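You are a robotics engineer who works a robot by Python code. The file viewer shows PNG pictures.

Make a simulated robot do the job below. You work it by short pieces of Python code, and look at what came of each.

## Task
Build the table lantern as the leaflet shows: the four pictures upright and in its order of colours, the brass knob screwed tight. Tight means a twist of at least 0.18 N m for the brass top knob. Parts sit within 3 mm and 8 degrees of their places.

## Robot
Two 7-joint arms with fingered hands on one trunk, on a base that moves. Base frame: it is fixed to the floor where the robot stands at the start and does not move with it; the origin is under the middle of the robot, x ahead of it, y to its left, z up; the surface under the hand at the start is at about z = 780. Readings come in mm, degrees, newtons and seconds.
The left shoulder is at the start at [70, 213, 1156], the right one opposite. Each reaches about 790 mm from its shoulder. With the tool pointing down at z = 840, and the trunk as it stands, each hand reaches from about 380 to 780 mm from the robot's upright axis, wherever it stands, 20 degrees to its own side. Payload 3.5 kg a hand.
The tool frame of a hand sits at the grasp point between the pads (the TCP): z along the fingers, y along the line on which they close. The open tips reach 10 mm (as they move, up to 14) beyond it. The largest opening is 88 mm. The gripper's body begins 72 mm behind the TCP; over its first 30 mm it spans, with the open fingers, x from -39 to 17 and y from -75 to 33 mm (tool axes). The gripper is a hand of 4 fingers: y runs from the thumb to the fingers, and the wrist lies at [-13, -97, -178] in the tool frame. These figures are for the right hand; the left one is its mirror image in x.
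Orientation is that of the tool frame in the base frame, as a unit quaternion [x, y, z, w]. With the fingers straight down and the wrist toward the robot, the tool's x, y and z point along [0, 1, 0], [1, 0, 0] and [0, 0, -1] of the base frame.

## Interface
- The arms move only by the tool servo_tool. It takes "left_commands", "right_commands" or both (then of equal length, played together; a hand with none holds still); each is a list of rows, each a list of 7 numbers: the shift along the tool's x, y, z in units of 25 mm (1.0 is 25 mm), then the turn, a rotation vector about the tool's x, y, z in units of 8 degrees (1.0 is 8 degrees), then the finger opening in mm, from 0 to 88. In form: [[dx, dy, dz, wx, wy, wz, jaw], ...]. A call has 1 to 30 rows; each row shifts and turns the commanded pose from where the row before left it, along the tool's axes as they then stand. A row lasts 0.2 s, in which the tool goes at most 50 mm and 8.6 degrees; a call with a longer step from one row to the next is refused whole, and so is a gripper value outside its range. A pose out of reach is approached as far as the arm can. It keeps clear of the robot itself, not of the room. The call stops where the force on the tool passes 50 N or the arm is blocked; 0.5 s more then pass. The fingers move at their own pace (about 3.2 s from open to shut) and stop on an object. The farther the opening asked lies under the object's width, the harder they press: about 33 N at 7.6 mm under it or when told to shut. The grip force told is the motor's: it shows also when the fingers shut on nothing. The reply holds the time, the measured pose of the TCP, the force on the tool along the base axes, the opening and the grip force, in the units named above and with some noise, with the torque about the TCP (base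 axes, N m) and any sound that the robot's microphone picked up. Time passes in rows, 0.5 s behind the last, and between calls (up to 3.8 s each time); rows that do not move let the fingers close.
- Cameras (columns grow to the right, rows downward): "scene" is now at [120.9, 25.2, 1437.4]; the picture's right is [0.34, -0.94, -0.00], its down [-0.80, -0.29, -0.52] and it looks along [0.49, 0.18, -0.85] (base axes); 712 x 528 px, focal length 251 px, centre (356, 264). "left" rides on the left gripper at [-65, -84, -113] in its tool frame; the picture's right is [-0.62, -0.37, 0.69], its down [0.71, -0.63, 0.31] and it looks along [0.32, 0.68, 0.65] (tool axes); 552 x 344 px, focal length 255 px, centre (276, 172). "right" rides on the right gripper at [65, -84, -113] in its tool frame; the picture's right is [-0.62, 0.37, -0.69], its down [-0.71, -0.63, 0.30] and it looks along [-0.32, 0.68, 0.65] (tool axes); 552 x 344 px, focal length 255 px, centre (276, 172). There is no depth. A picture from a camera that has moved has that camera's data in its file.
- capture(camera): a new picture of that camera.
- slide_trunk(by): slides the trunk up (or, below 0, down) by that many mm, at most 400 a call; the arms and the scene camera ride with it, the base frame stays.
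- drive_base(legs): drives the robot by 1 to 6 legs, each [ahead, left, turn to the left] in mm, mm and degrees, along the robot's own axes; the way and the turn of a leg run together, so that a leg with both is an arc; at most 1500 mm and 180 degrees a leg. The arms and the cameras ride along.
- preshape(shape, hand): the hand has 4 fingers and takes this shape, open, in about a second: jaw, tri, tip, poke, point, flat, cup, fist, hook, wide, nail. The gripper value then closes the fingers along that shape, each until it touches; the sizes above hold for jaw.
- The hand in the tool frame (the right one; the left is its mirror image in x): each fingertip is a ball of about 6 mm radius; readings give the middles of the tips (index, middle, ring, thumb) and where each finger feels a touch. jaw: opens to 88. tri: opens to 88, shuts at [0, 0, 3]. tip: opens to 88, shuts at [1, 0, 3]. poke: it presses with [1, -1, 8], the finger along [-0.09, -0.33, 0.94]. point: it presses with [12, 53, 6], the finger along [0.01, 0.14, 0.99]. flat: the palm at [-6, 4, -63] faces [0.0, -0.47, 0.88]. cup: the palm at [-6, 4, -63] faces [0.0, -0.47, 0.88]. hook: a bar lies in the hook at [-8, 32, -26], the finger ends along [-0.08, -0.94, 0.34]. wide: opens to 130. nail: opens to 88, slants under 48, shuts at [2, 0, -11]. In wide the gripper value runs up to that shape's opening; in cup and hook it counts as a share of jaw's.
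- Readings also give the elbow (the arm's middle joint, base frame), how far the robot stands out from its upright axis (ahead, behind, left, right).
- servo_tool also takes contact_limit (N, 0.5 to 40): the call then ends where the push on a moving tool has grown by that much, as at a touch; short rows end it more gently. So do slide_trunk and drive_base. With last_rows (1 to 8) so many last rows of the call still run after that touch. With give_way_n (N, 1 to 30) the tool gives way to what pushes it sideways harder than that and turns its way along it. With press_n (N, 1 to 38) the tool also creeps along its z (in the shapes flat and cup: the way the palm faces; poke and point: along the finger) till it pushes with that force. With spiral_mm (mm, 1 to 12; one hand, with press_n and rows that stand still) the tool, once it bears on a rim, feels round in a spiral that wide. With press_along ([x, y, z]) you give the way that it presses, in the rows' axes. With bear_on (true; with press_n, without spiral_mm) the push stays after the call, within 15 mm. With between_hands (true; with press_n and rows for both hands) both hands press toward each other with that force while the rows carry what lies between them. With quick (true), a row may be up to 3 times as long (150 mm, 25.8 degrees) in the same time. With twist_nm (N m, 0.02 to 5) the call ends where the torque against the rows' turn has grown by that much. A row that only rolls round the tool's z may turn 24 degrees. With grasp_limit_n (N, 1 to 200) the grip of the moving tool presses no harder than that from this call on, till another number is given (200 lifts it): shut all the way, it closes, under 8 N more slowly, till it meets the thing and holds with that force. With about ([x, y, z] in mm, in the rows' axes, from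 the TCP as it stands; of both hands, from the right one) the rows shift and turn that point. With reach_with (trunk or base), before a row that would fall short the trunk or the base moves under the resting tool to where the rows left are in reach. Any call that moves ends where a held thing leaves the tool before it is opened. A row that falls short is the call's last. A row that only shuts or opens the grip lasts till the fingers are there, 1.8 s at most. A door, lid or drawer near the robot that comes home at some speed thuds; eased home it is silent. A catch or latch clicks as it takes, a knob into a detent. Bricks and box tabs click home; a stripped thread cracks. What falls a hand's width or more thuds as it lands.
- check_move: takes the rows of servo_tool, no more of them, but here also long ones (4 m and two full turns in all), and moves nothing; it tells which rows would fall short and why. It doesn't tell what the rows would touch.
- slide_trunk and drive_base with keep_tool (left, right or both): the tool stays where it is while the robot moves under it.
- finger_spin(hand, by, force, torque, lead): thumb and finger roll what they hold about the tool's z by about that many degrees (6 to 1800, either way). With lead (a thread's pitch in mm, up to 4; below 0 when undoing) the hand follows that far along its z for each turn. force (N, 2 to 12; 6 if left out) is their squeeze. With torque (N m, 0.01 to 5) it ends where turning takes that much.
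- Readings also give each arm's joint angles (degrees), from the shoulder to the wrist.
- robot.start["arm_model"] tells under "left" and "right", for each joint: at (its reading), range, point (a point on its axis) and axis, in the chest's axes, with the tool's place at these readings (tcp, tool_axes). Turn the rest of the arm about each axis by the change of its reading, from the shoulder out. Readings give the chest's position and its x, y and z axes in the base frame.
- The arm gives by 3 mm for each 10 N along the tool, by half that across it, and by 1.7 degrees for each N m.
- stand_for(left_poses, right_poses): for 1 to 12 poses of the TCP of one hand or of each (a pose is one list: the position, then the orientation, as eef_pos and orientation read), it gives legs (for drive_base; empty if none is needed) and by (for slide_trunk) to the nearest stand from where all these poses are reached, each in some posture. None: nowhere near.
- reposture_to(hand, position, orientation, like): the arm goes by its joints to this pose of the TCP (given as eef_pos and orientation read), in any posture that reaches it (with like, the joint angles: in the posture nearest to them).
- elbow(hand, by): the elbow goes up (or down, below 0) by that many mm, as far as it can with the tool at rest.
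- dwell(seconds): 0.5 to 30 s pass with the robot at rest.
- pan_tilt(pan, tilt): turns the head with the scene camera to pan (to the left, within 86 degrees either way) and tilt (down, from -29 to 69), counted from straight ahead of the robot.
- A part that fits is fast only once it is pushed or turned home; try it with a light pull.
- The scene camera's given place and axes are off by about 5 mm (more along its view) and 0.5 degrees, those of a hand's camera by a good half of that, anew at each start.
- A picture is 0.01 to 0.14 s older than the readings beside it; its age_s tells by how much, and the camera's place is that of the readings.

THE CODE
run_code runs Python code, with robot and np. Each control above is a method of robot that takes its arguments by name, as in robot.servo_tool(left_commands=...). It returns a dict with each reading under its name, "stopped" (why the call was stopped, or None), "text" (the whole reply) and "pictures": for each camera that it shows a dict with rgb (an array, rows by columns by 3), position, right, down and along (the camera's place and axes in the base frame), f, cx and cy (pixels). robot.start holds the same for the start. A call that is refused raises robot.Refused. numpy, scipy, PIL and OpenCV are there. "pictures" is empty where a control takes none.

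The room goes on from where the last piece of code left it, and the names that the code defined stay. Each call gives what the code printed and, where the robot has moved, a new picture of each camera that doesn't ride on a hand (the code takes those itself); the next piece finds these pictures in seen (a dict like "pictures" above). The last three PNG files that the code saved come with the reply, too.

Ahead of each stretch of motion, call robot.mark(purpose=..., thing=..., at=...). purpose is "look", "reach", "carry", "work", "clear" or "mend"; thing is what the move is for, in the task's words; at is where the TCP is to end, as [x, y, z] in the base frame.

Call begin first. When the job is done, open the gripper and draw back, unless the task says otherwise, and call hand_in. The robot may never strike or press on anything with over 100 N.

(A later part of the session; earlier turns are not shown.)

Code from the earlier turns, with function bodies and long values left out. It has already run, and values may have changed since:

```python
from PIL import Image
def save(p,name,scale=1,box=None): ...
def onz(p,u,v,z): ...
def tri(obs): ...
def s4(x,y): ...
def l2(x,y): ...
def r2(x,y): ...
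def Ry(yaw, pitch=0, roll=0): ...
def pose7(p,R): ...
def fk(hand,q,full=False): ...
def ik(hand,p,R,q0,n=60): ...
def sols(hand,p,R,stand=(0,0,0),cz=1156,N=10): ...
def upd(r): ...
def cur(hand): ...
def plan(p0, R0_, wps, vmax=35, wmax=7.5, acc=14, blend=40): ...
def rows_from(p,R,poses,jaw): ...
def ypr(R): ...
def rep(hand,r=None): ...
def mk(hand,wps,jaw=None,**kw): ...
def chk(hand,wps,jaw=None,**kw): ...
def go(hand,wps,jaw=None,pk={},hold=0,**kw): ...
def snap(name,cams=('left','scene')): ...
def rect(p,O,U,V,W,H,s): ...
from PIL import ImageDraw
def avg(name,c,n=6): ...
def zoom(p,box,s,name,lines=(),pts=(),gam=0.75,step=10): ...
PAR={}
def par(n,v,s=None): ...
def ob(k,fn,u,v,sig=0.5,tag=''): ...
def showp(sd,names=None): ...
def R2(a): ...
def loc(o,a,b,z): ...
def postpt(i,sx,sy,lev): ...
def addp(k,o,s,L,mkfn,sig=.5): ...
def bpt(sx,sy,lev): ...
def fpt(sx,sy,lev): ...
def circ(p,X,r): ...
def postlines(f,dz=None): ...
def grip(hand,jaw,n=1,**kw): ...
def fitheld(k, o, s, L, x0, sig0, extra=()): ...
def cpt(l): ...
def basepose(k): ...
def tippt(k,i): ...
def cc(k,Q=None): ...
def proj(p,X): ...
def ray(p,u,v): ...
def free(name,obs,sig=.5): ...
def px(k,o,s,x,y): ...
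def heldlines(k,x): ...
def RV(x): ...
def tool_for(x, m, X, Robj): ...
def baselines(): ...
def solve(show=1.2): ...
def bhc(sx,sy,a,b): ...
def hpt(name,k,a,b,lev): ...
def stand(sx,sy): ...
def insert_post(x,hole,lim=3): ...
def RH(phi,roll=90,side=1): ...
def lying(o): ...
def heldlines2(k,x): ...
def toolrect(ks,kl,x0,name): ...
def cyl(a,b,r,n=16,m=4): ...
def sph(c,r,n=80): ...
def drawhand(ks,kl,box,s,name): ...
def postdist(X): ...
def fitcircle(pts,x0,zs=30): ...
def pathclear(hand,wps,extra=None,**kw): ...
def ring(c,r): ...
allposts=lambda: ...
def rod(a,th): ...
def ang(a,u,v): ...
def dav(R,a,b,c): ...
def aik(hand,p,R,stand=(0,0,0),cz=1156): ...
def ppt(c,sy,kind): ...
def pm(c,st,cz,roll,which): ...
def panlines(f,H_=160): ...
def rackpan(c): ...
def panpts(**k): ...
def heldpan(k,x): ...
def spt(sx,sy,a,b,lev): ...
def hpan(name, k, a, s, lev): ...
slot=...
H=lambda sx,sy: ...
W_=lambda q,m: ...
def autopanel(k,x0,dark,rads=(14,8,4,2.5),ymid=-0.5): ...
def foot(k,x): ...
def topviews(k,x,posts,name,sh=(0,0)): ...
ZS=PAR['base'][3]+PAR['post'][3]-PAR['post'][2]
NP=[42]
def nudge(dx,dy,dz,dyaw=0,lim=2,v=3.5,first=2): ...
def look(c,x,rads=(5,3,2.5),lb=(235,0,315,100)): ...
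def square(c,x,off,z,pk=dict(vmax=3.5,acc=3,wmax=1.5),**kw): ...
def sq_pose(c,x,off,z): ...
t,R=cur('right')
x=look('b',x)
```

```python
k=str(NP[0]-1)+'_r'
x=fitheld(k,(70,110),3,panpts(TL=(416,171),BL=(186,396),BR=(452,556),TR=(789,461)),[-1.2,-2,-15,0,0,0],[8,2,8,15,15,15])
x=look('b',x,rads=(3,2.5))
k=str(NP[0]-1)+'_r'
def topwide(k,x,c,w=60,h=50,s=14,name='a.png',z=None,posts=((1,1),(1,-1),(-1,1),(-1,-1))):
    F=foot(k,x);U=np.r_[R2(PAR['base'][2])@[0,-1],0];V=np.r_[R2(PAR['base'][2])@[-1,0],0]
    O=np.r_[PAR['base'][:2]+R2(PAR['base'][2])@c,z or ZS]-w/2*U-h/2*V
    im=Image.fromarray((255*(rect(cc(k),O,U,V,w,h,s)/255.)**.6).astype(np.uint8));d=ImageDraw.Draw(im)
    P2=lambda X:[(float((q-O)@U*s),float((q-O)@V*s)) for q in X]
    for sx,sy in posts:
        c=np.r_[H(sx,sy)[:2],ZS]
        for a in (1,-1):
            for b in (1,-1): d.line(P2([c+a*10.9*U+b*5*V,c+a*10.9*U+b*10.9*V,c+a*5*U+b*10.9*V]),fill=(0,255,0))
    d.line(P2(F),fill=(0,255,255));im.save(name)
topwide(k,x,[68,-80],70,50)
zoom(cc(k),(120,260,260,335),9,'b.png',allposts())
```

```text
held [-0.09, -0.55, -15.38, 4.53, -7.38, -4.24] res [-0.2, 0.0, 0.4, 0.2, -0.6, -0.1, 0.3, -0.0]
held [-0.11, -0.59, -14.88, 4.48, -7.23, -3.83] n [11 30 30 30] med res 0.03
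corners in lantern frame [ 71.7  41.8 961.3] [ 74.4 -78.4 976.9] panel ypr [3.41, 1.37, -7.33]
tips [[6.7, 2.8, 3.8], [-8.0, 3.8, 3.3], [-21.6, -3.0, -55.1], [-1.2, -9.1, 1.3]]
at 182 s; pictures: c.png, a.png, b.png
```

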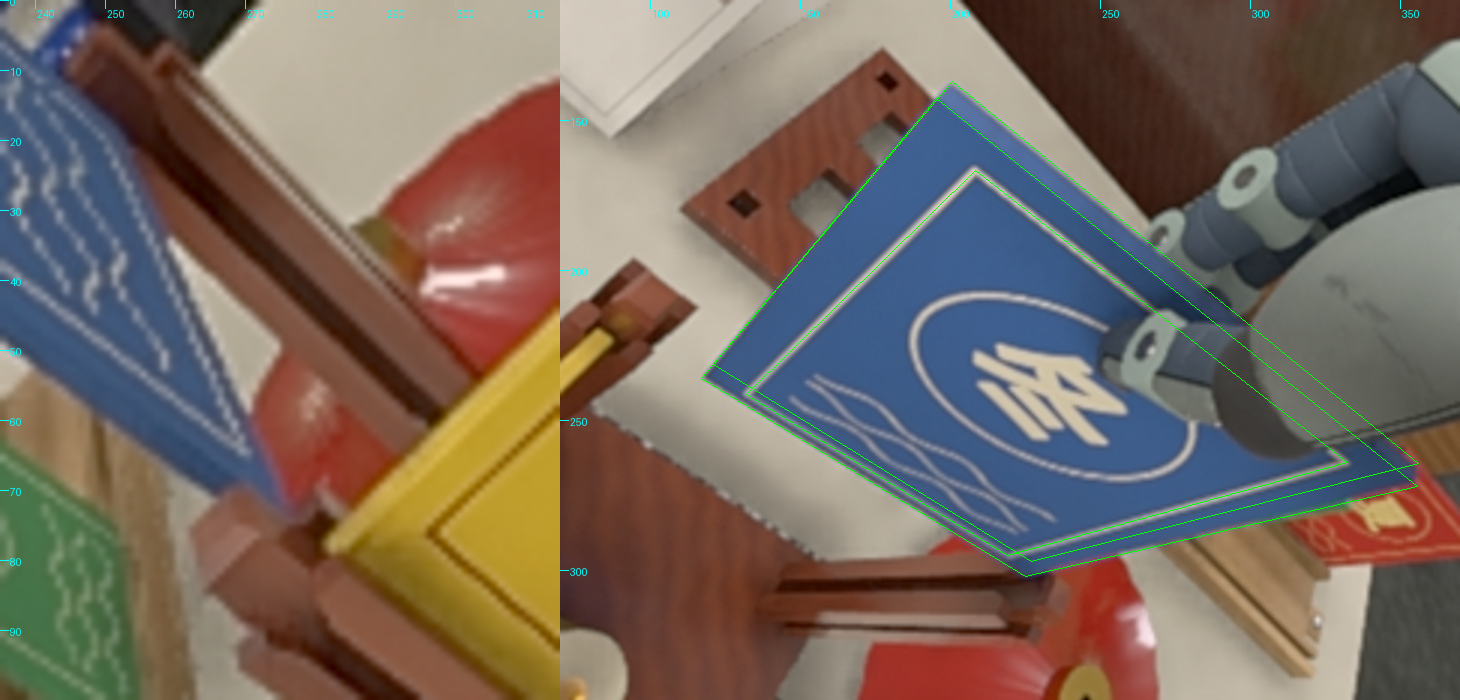

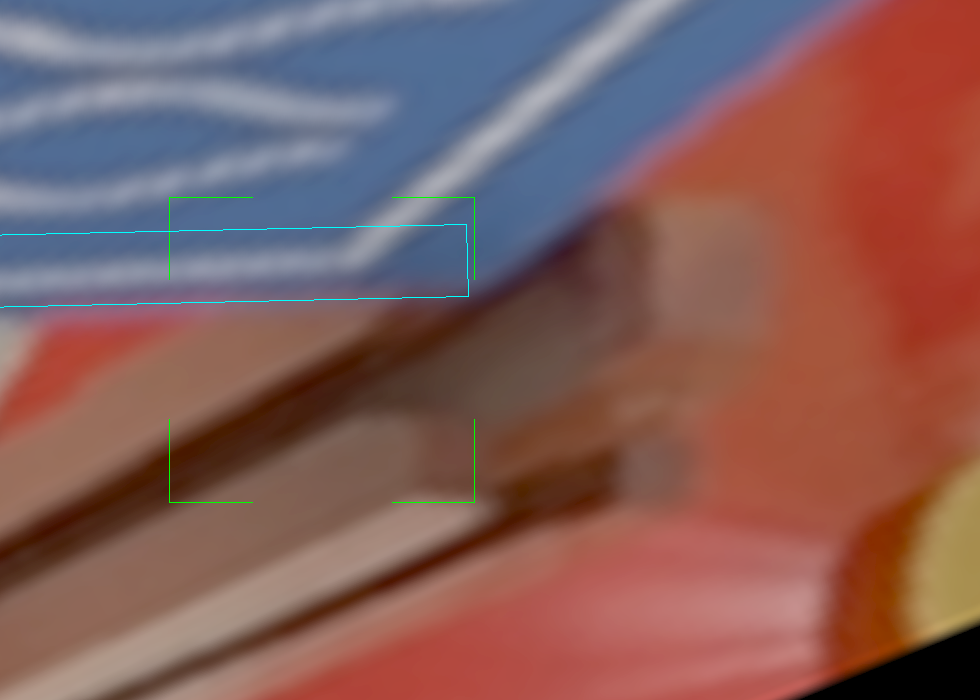

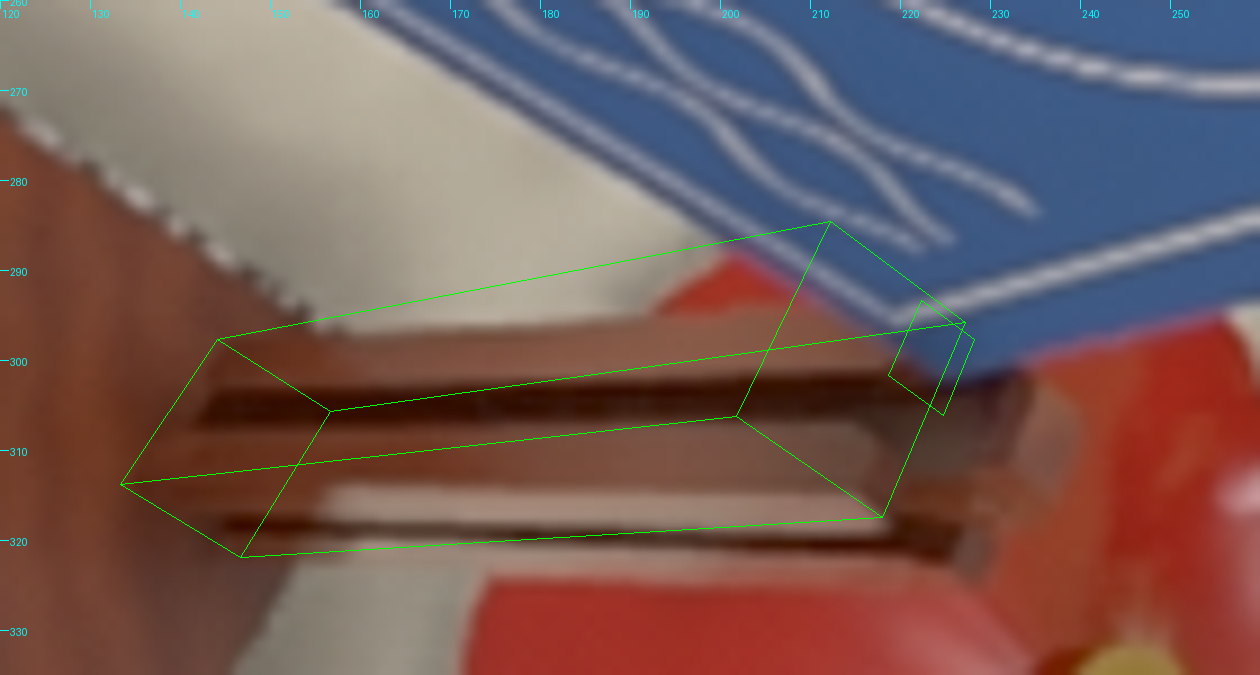

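```python
def cpose(c,x,side,L,roll=0,dyaw=0):
    # tool pose that brings the bottom corner 'side' (+1: tool +x end) to L (lantern frame as seen in the last picture); roll>0: the +x end is lower
    Ro=Ry(slot[c][1]+dyaw)@RV([0,-roll,0])
    T,RT=tool_for(x,[side*PAR['pan'][4],0,160],np.r_[PAR['base'][:2]+R2(PAR['base'][2])@L[:2],L[2]],Ro)
    t,R=cc(str(NP[0]-1)+'_r')['tcp'];t0,R0_=cur('right');return T+t0-t,R0_@R.T@RT
def corners(x,T,RT):
    F=np.array([T+RT@(x[:3]+RV(x[3:])@[a*PAR['pan'][4],0,160]) for a in (1,-1)])
    return np.c_[(F[:,:2]-PAR['base'][:2])@R2(PAR['base'][2]),F[:,2]].ravel()
W=[cpose('b',x,-1,[73,-72,978.6],5.5),cpose('b',x,-1,[68.3,-66.5,978.3],3)]
pk=dict(vmax=3,acc=2,wmax=1.2,blend=2)
for p_,R_ in plan(*cur('right'),W,**pk): print(p_,corners(x,p_,R_))
robot.mark(purpose='mend',thing='blue picture panel',at=W[-1][0].tolist())
r=go('right',W,pk=pk)
x=look('b',x)
k=str(NP[0]-1)+'_r';topwide(k,x,[68,-70],60,44,name='b.png')
```

```text
[ 496.3  203.6 1113.8] [ 72.   43.  962.3  74.1 -77.3 977.3]
[ 497.4  204.4 1115.5] [ 72.5  45.8 964.6  73.5 -74.7 977.9]
[ 498.   205.  1117.1] [ 72.6  48.5 966.8  72.7 -72.2 978.5]
[ 496.7  204.9 1118.4] [ 71.2  51.  968.9  71.1 -69.9 978.5]
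[ 494.8  204.5 1119.6] [ 69.3  53.4 971.   69.2 -67.6 978.4]
[ 493.9  204.4 1120.2] [ 68.4  54.5 971.9  68.3 -66.6 978.3]
t=183.7 right p=[ 494.9  203.9 1121.1] yaw,tiltx,tilty=[-1.47, 4.58, 4.32] F=[0.8, 0.1, 0.3] M=[-0.06, 0.0, 0.01] w=0.0 g=12.4 stopped=None
   > right_touch: [[6.0, 0.4, 4.5], [-8.1, 1.5, 3.3], -, [0.2, -5.4, 1.5]]
   > right joints allow a turn about the tool's z of: [20.0, -190.0]
held [-0.8, -0.75, -14.91, 3.99, -4.98, -4.04] n [11 30 30 30] med res 0.01
corners in lantern frame [ 70.1  59.8 975.1] [ 71.6 -61.4 976.6] panel ypr [2.74, 0.66, -0.69]
tips [[6.7, 2.8, 3.8], [-7.5, 4.4, 3.5], [-21.6, -3.0, -55.1], [-1.2, -9.1, 1.3]]
at 184 s; pictures: scene, a.png, c.png, b.png
```

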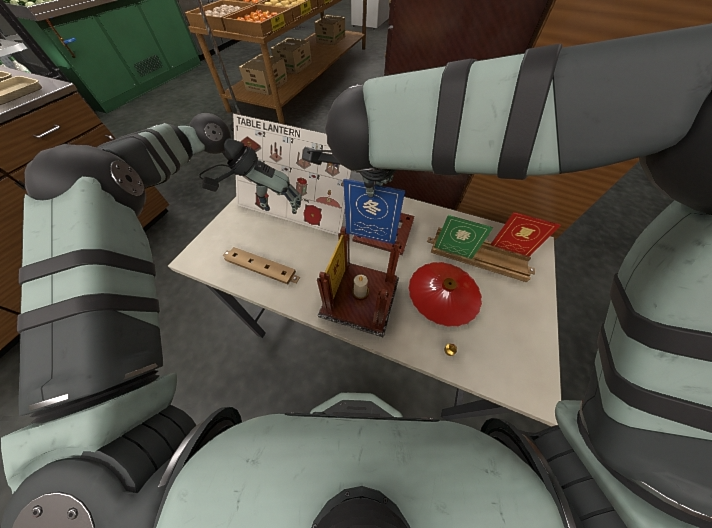

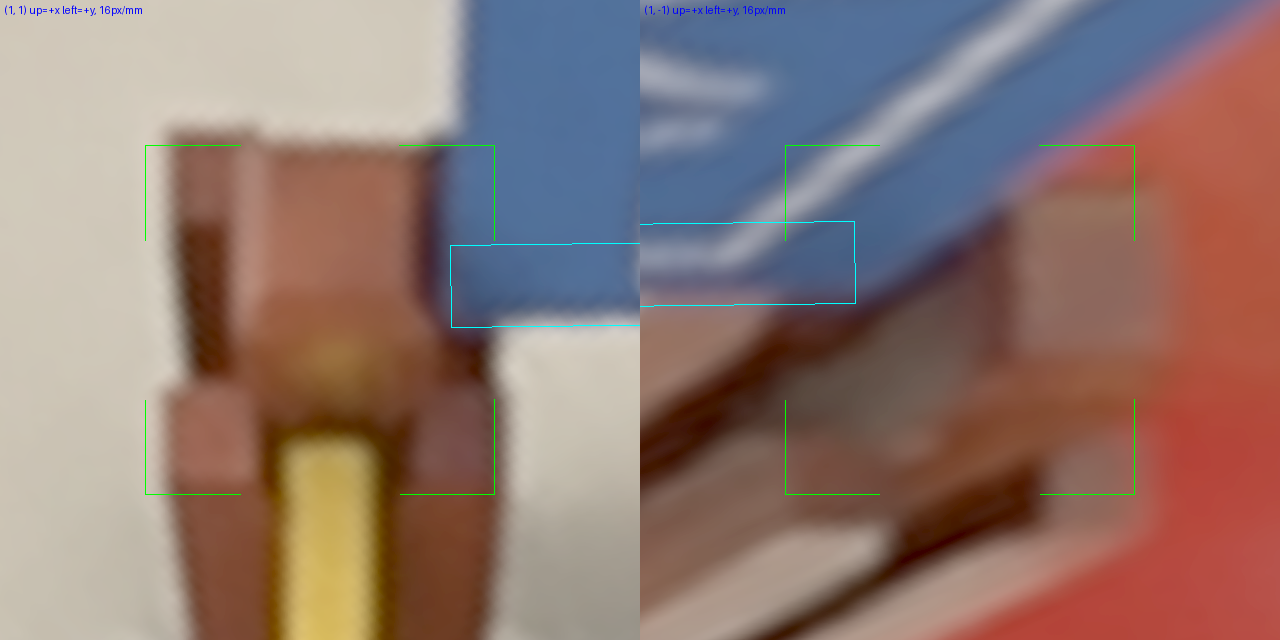

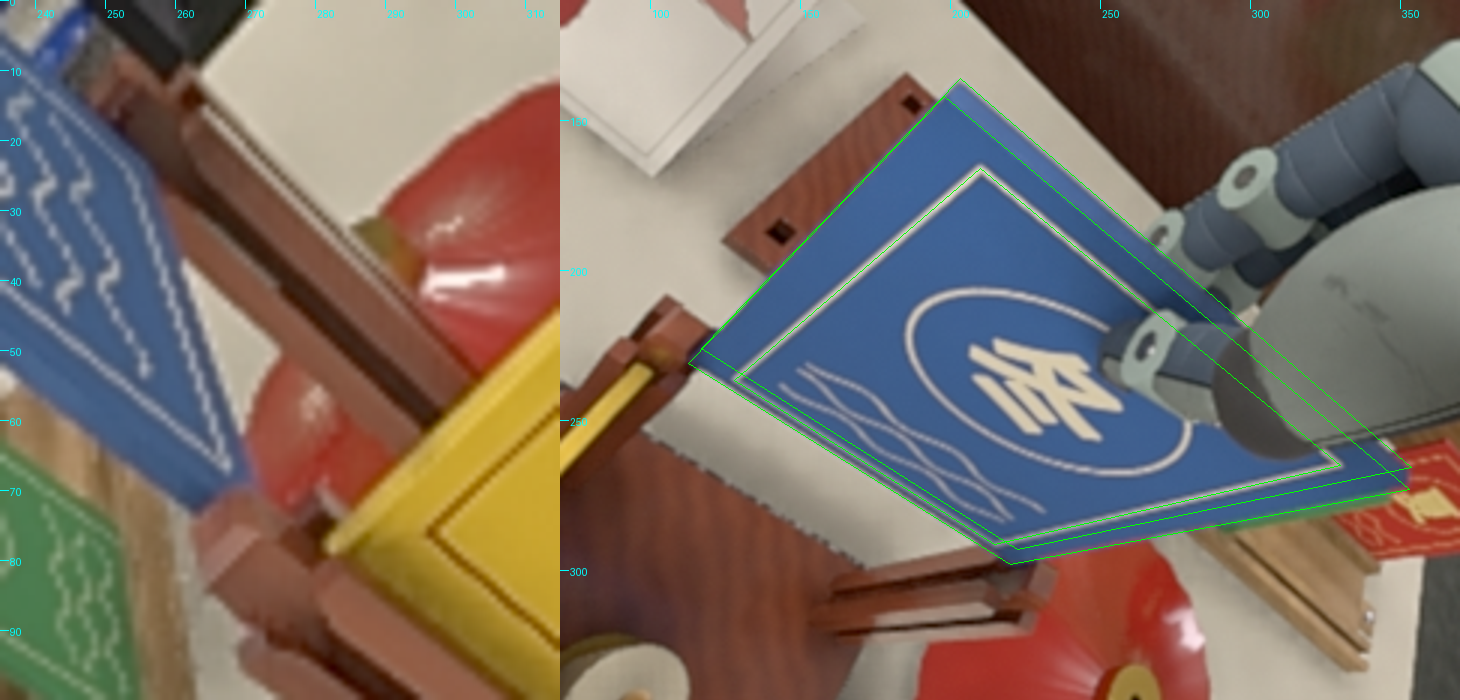

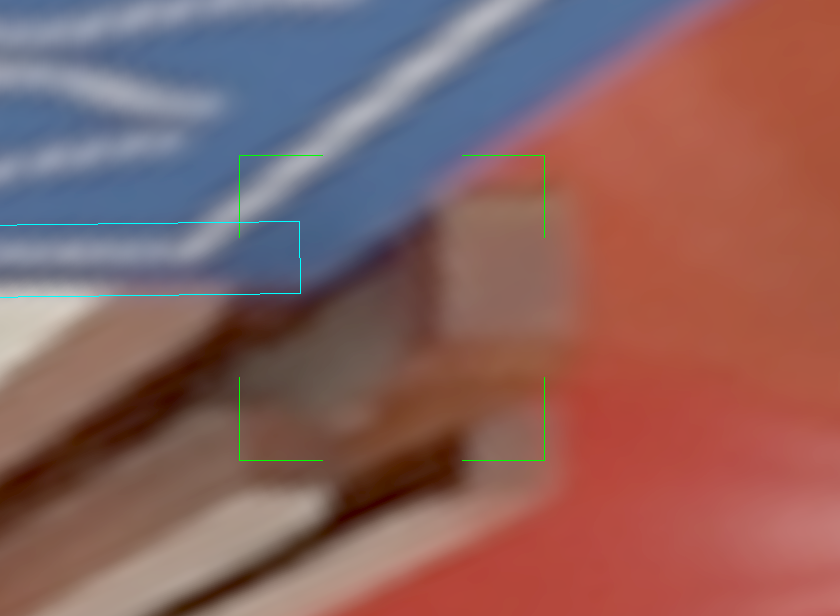

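```python
W=[cpose('b',x,-1,[71.0,-61.6,978.3],0.5,0.6),cpose('b',x,-1,[68.2,-61.8,978.3],0.5)]
pk=dict(vmax=2.5,acc=2,wmax=1.2,blend=1)
for p_,R_ in plan(*cur('right'),W,**pk): print(p_,corners(x,p_,R_))
r=go('right',W,pk=pk)
x=look('b',x)
```

```text
[ 495.5  203.6 1122.1] [ 70.   59.7 976.1  71.3 -61.5 977.5]
[ 495.1  203.1 1123. ] [ 69.1  59.5 977.2  69.7 -61.7 978.3]
[ 493.9  202.9 1123. ] [ 68.2  59.4 977.2  68.2 -61.8 978.3]
t=184.7 right p=[ 493.7  204.1 1123.7] yaw,tiltx,tilty=[-2.41, 3.89, 4.22] F=[-0.2, -0.1, -0.4] M=[-0.04, 0.0, 0.03] w=0.0 g=12.2 stopped=None
   > right_touch: [[6.2, 0.1, 3.9], [-8.7, 0.9, 3.5], -, [0.8, -5.9, 1.7]]
   > right joints allow a turn about the tool's z of: [20.0, -190.0]
held [-1.66, -0.3, -14.68, 5.24, -2.19, -3.9] n [11 30 30 30] med res 0.02
corners in lantern frame [ 65.1  67.2 980.5] [ 64.6 -54.  976.1] panel ypr [1.79, -1.37, 2.12]
tips [[6.7, 2.8, 3.8], [-7.5, 4.4, 3.5], [-21.6, -3.0, -55.1], [-1.1, -8.8, 2.0]]
at 185 s; pictures: scene, a.png, b.png, c.png
```

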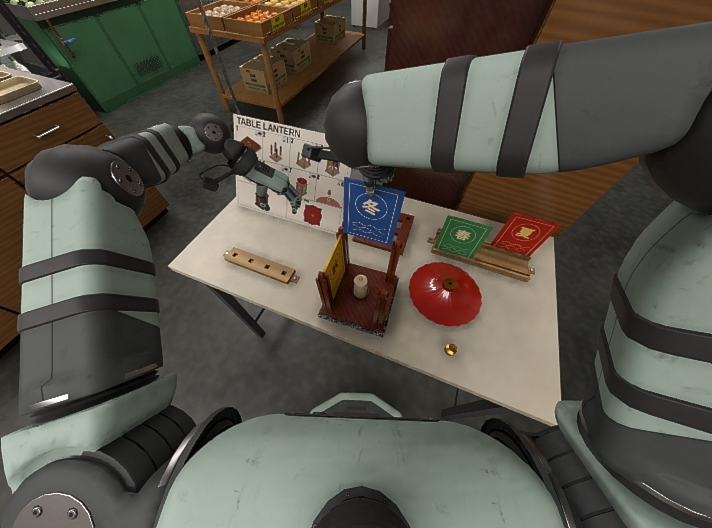

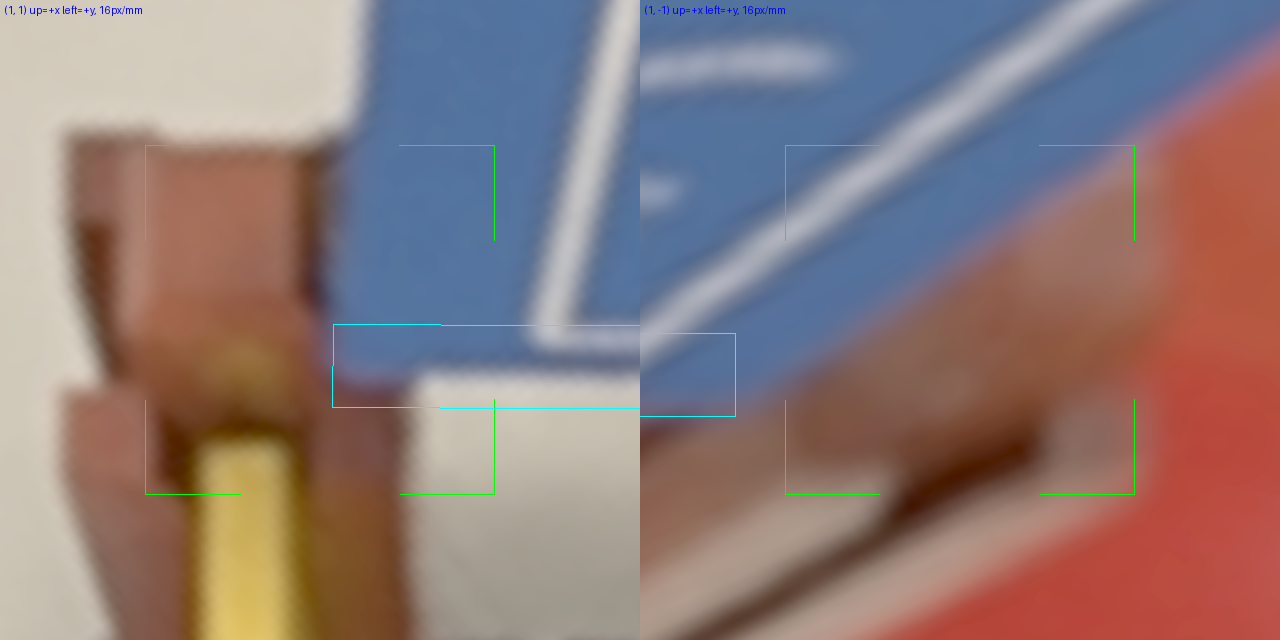

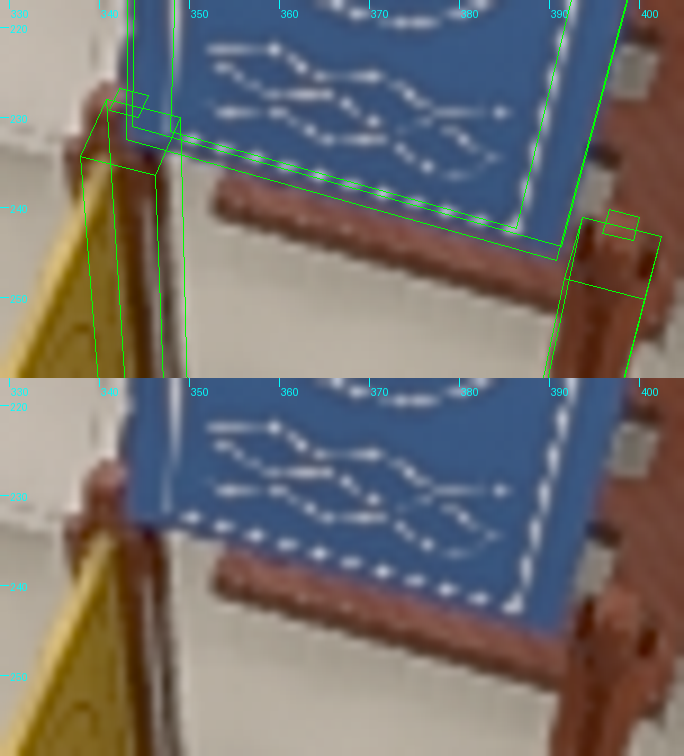

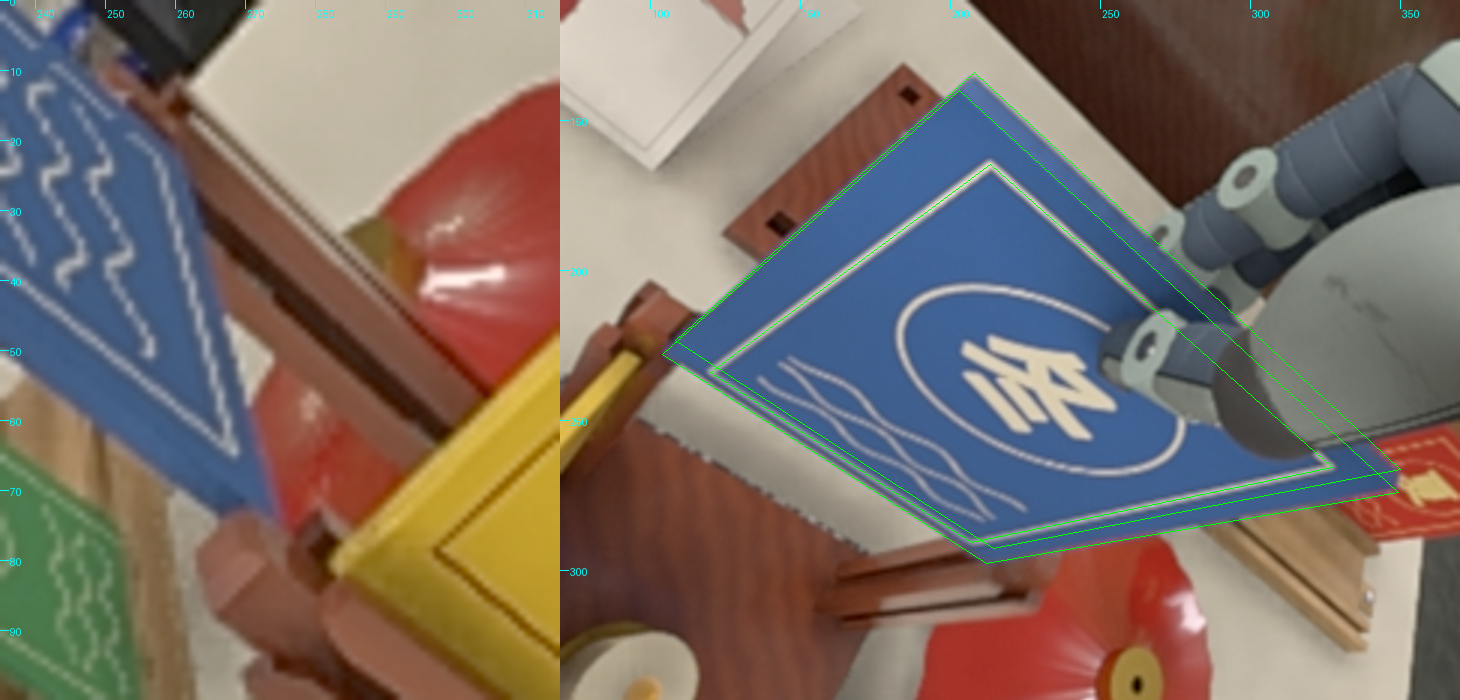

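```python
xe=np.array([-2.0,-0.2,-14.55,5.6,-0.9,-3.7])
W=[cpose('b',xe,-1,[68.2,-61.3,979.0],0)]
pk=dict(vmax=2.5,acc=2,wmax=1.5,blend=1)
t,R=cur('right');W=[(t+[0,0,1.0],R)]+W
for p_,R_ in plan(*cur('right'),W,**pk): print(p_,corners(xe,p_,R_))
r=go('right',W,pk=pk)
x=look('b',x)
```

```text
[ 493.7  204.  1124.7] [ 64.8  69.7 982.7  63.9 -51.3 975.9]
[ 493.7  203.4 1124.6] [ 66.1  65.9 981.2  65.6 -55.3 977.1]
[ 493.8  202.7 1124.6] [ 67.5  62.  979.7  67.3 -59.3 978.3]
[ 493.8  202.3 1124.6] [ 68.3  59.8 978.9  68.2 -61.5 979.1]
t=186.7 right p=[ 493.2  201.5 1124.3] yaw,tiltx,tilty=[-1.7, 5.78, 1.46] F=[0.3, -0.1, -1.3] M=[0.02, -0.03, -0.02] w=0.0 g=12.2 stopped=None
   > right_touch: [[5.4, -0.4, 3.1], [-7.9, 2.0, 4.1], -, [-0.7, -4.1, 1.8]]
   > right joints allow a turn about the tool's z of: [20.0, -190.0]
held [-2.23, 0.5, -14.71, 6.53, -0.58, -6.27] n [10 28 30 30] med res 0.02
corners in lantern frame [ 63.3  60.7 979.7] [ 69.  -60.5 978.2] panel ypr [4.72, -0.76, 0.69]
tips [[6.7, 2.8, 3.8], [-7.5, 4.4, 3.5], [-21.6, -3.0, -55.1], [-1.1, -8.8, 2.0]]
at 187 s; pictures: scene, a.png, b.png, c.png
```

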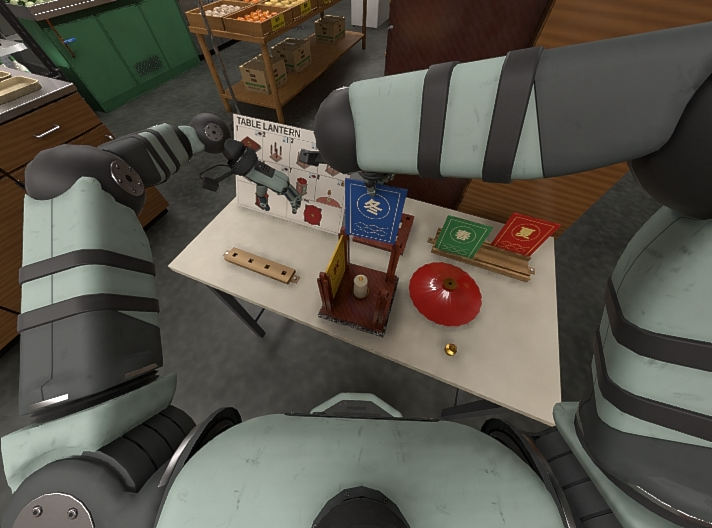

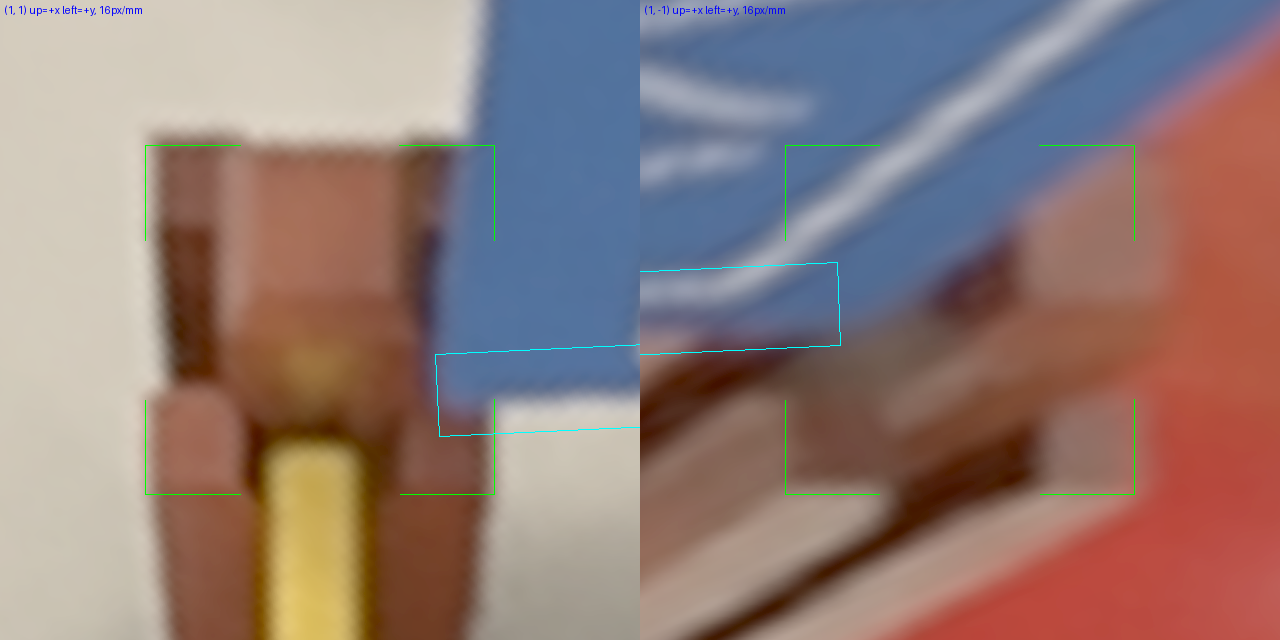

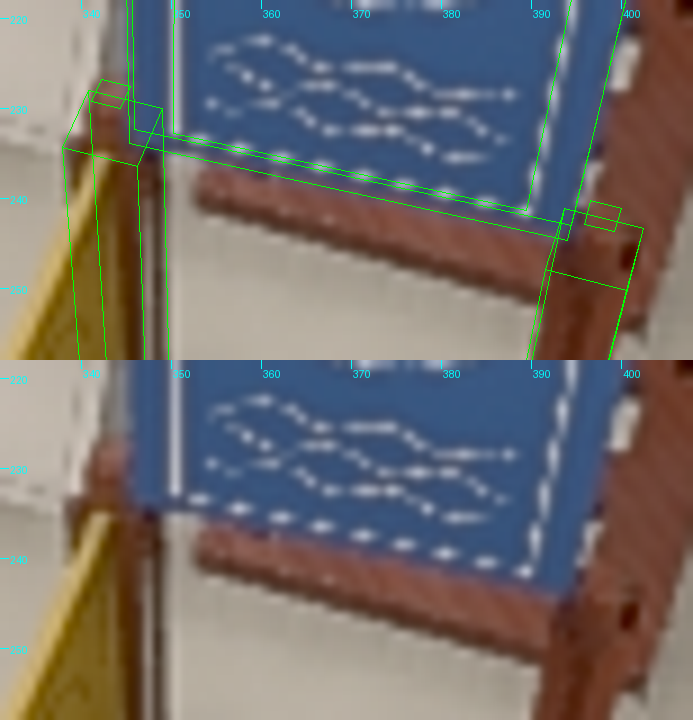

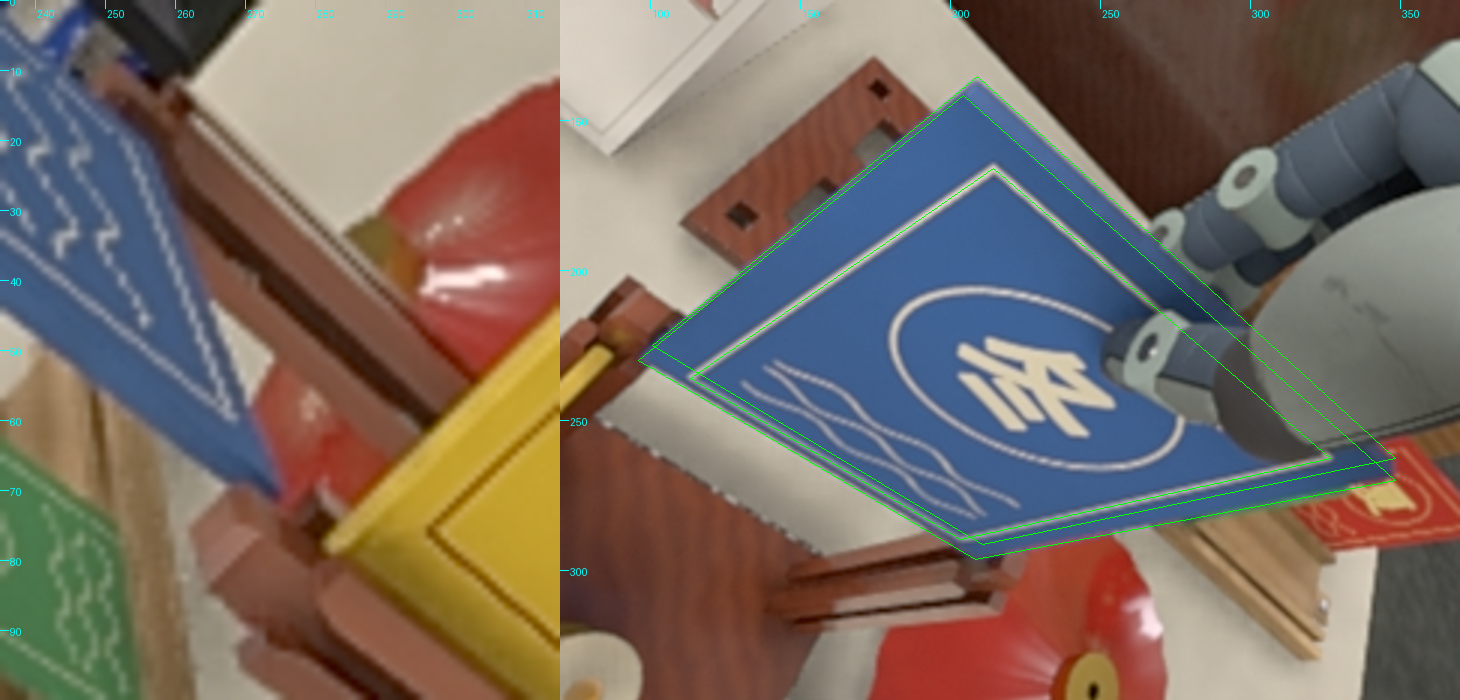

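```python
robot.mark(purpose='carry',thing='blue picture panel',at=[493,202,958])
W=[cpose('b',x,-1,[68.4,-60.7,977.8],-0.7),cpose('b',x,-1,[68.4,-60.7,972.7],-0.7)]
pk=dict(vmax=3,acc=3,wmax=2.5,blend=0.5)
for p_,R_ in plan(*cur('right'),W,**pk): print(p_,corners(x,p_,R_))
r=go('right',W,pk=pk)
x=look('b',x)
```

```text
[ 493.5  201.4 1124.1] [ 66.   60.7 979.5  68.7 -60.5 978. ]
[ 493.7  201.3 1123. ] [ 68.5  60.6 978.4  68.5 -60.7 976.9]
[ 493.7  201.3 1120.6] [ 68.5  60.6 975.9  68.5 -60.7 974.4]
[ 493.7  201.3 1118.8] [ 68.5  60.6 974.2  68.5 -60.7 972.7]
t=187.7 right p=[ 495.7  198.9 1118.4] yaw,tiltx,tilty=[-4.22, 6.28, 0.99] F=[0.0, 0.0, -0.3] M=[0.02, -0.01, 0.0] w=0.1 g=11.6 stopped=None
   > right_touch: [[5.9, 0.1, 3.8], [-8.4, 2.5, 3.4], -, [-0.7, -4.0, 2.0]]
   > right joints allow a turn about the tool's z of: [20.0, -200.0]
held [-2.68, 0.87, -14.71, 7.31, 0.83, -7.27] n [10 28 30 30] med res 0.02
corners in lantern frame [ 66.8  61.  975.2] [ 69.3 -60.2 971.2] panel ypr [3.25, -1.02, 1.88]
tips [[6.7, 2.8, 3.8], [-7.7, 5.1, 3.8], [-21.6, -3.0, -55.1], [-1.1, -8.8, 2.0]]
at 188 s; pictures: scene, a.png, b.png, c.png
```

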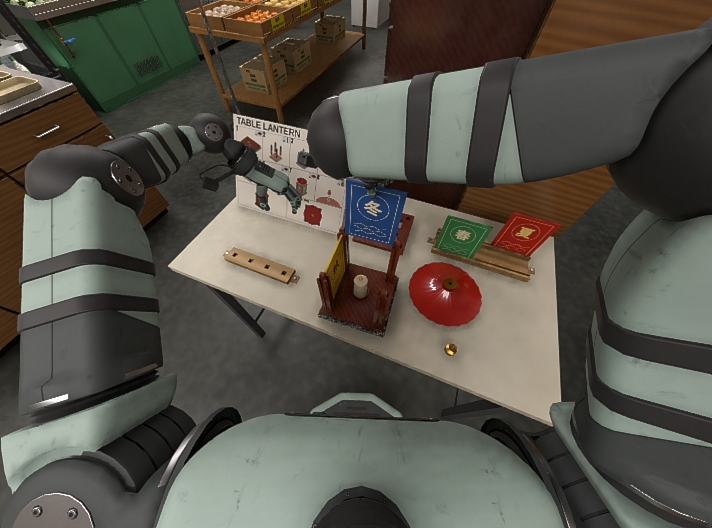

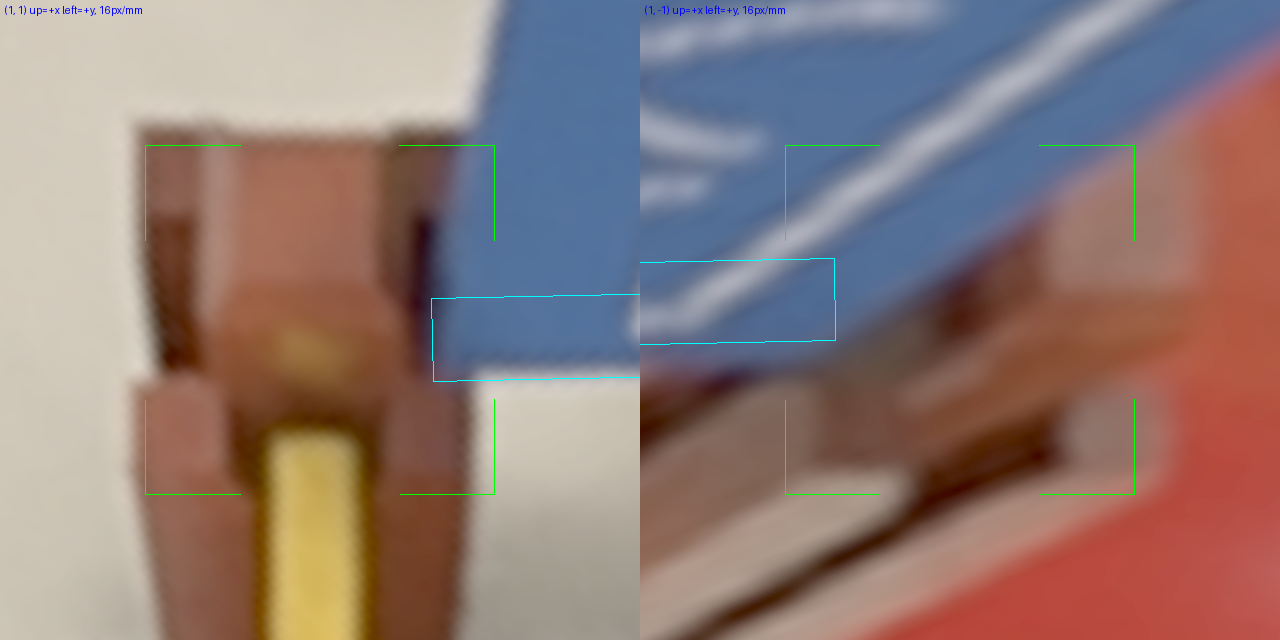

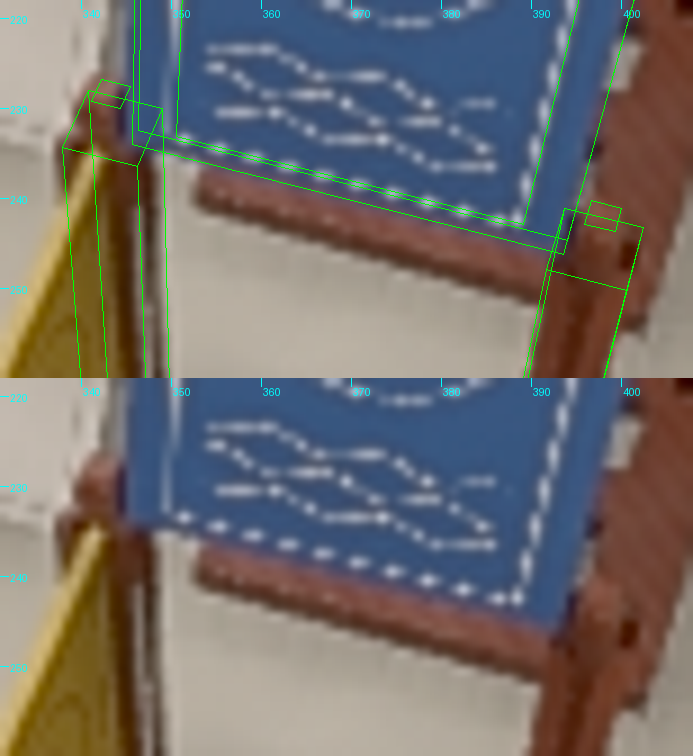

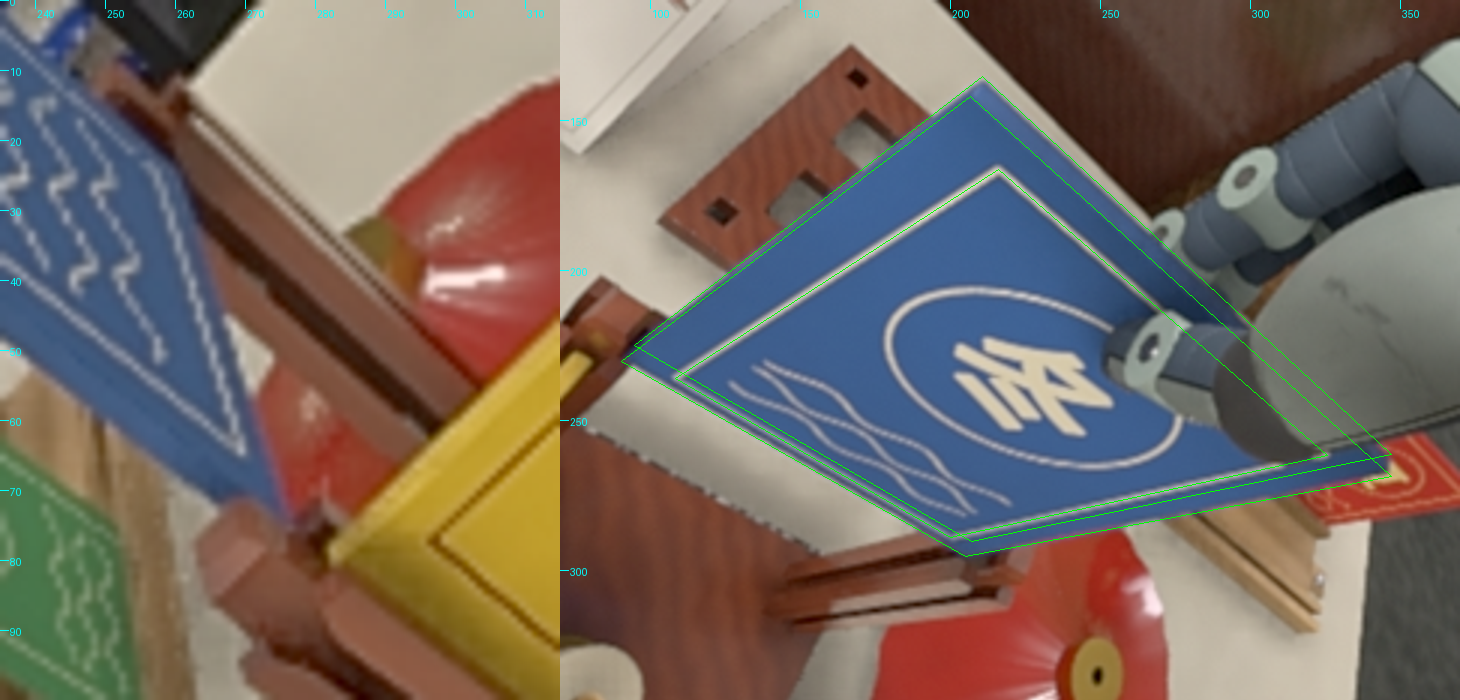

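```python
xe=x.copy();xe[4]=-0.4;xe[0]=-2.3
t,R=cur('right')
W=[cpose('b',xe,-1,[69.3,-61.8,972.3],-2.1,1.1),cpose('b',xe,-1,[69.3,-61.8,972.3],-2.1,-0.4),cpose('b',xe,-1,[69.3,-62,967.5],-1.0,-0.4)]
pk=dict(vmax=2.5,acc=3,wmax=2.0,blend=0.3)
print(corners(xe,t,R))
for p_,R_ in plan(*cur('right'),W,**pk): print(p_,corners(xe,p_,R_))
r=go('right',W,pk=pk)
x=look('b',x)
```

```text
[ 66.7  58.  973.8  69.2 -63.3 972.3]
[ 494.6  197.8 1119.1] [ 66.8  58.7 975.3  69.2 -62.5 972.3]
[ 493.9  196.7 1119.8] [ 67.6  59.4 976.7  69.3 -61.8 972.3]
[ 495.   196.9 1119.3] [ 70.1  59.4 976.1  69.3 -61.8 971.9]
[ 495.   197.8 1117.4] [ 70.1  59.3 973.8  69.3 -61.9 970.3]
[ 495.   198.6 1115.5] [ 70.1  59.3 971.5  69.3 -61.9 968.8]
[ 495.   199.3 1113.9] [ 70.1  59.3 969.6  69.3 -62.  967.5]
t=189.2 right p=[ 492.8  201.2 1112.5] yaw,tiltx,tilty=[-5.82, 7.45, 1.33] F=[0.4, -0.3, -0.7] M=[-0.02, 0.0, 0.0] w=0.0 g=12.2 stopped=None
   > right_touch: [[5.3, -0.5, 2.6], [-6.7, 2.4, 2.7], -, [-0.5, -3.8, 2.0]]
   > right joints allow a turn about the tool's z of: [10.0, -200.0]
held [-2.16, 0.74, -14.84, 7.2, -0.33, -8.01] n [10 28 30 30] med res 0.01
corners in lantern frame [ 67.8  61.9 968.6] [ 68.6 -59.3 965.9] panel ypr [2.39, 0.24, 1.25]
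tips [[6.7, 2.8, 3.8], [-7.2, 4.9, 2.8], [-21.6, -3.0, -55.1], [-1.1, -8.8, 2.0]]
at 189 s; pictures: scene, a.png, b.png, c.png
```

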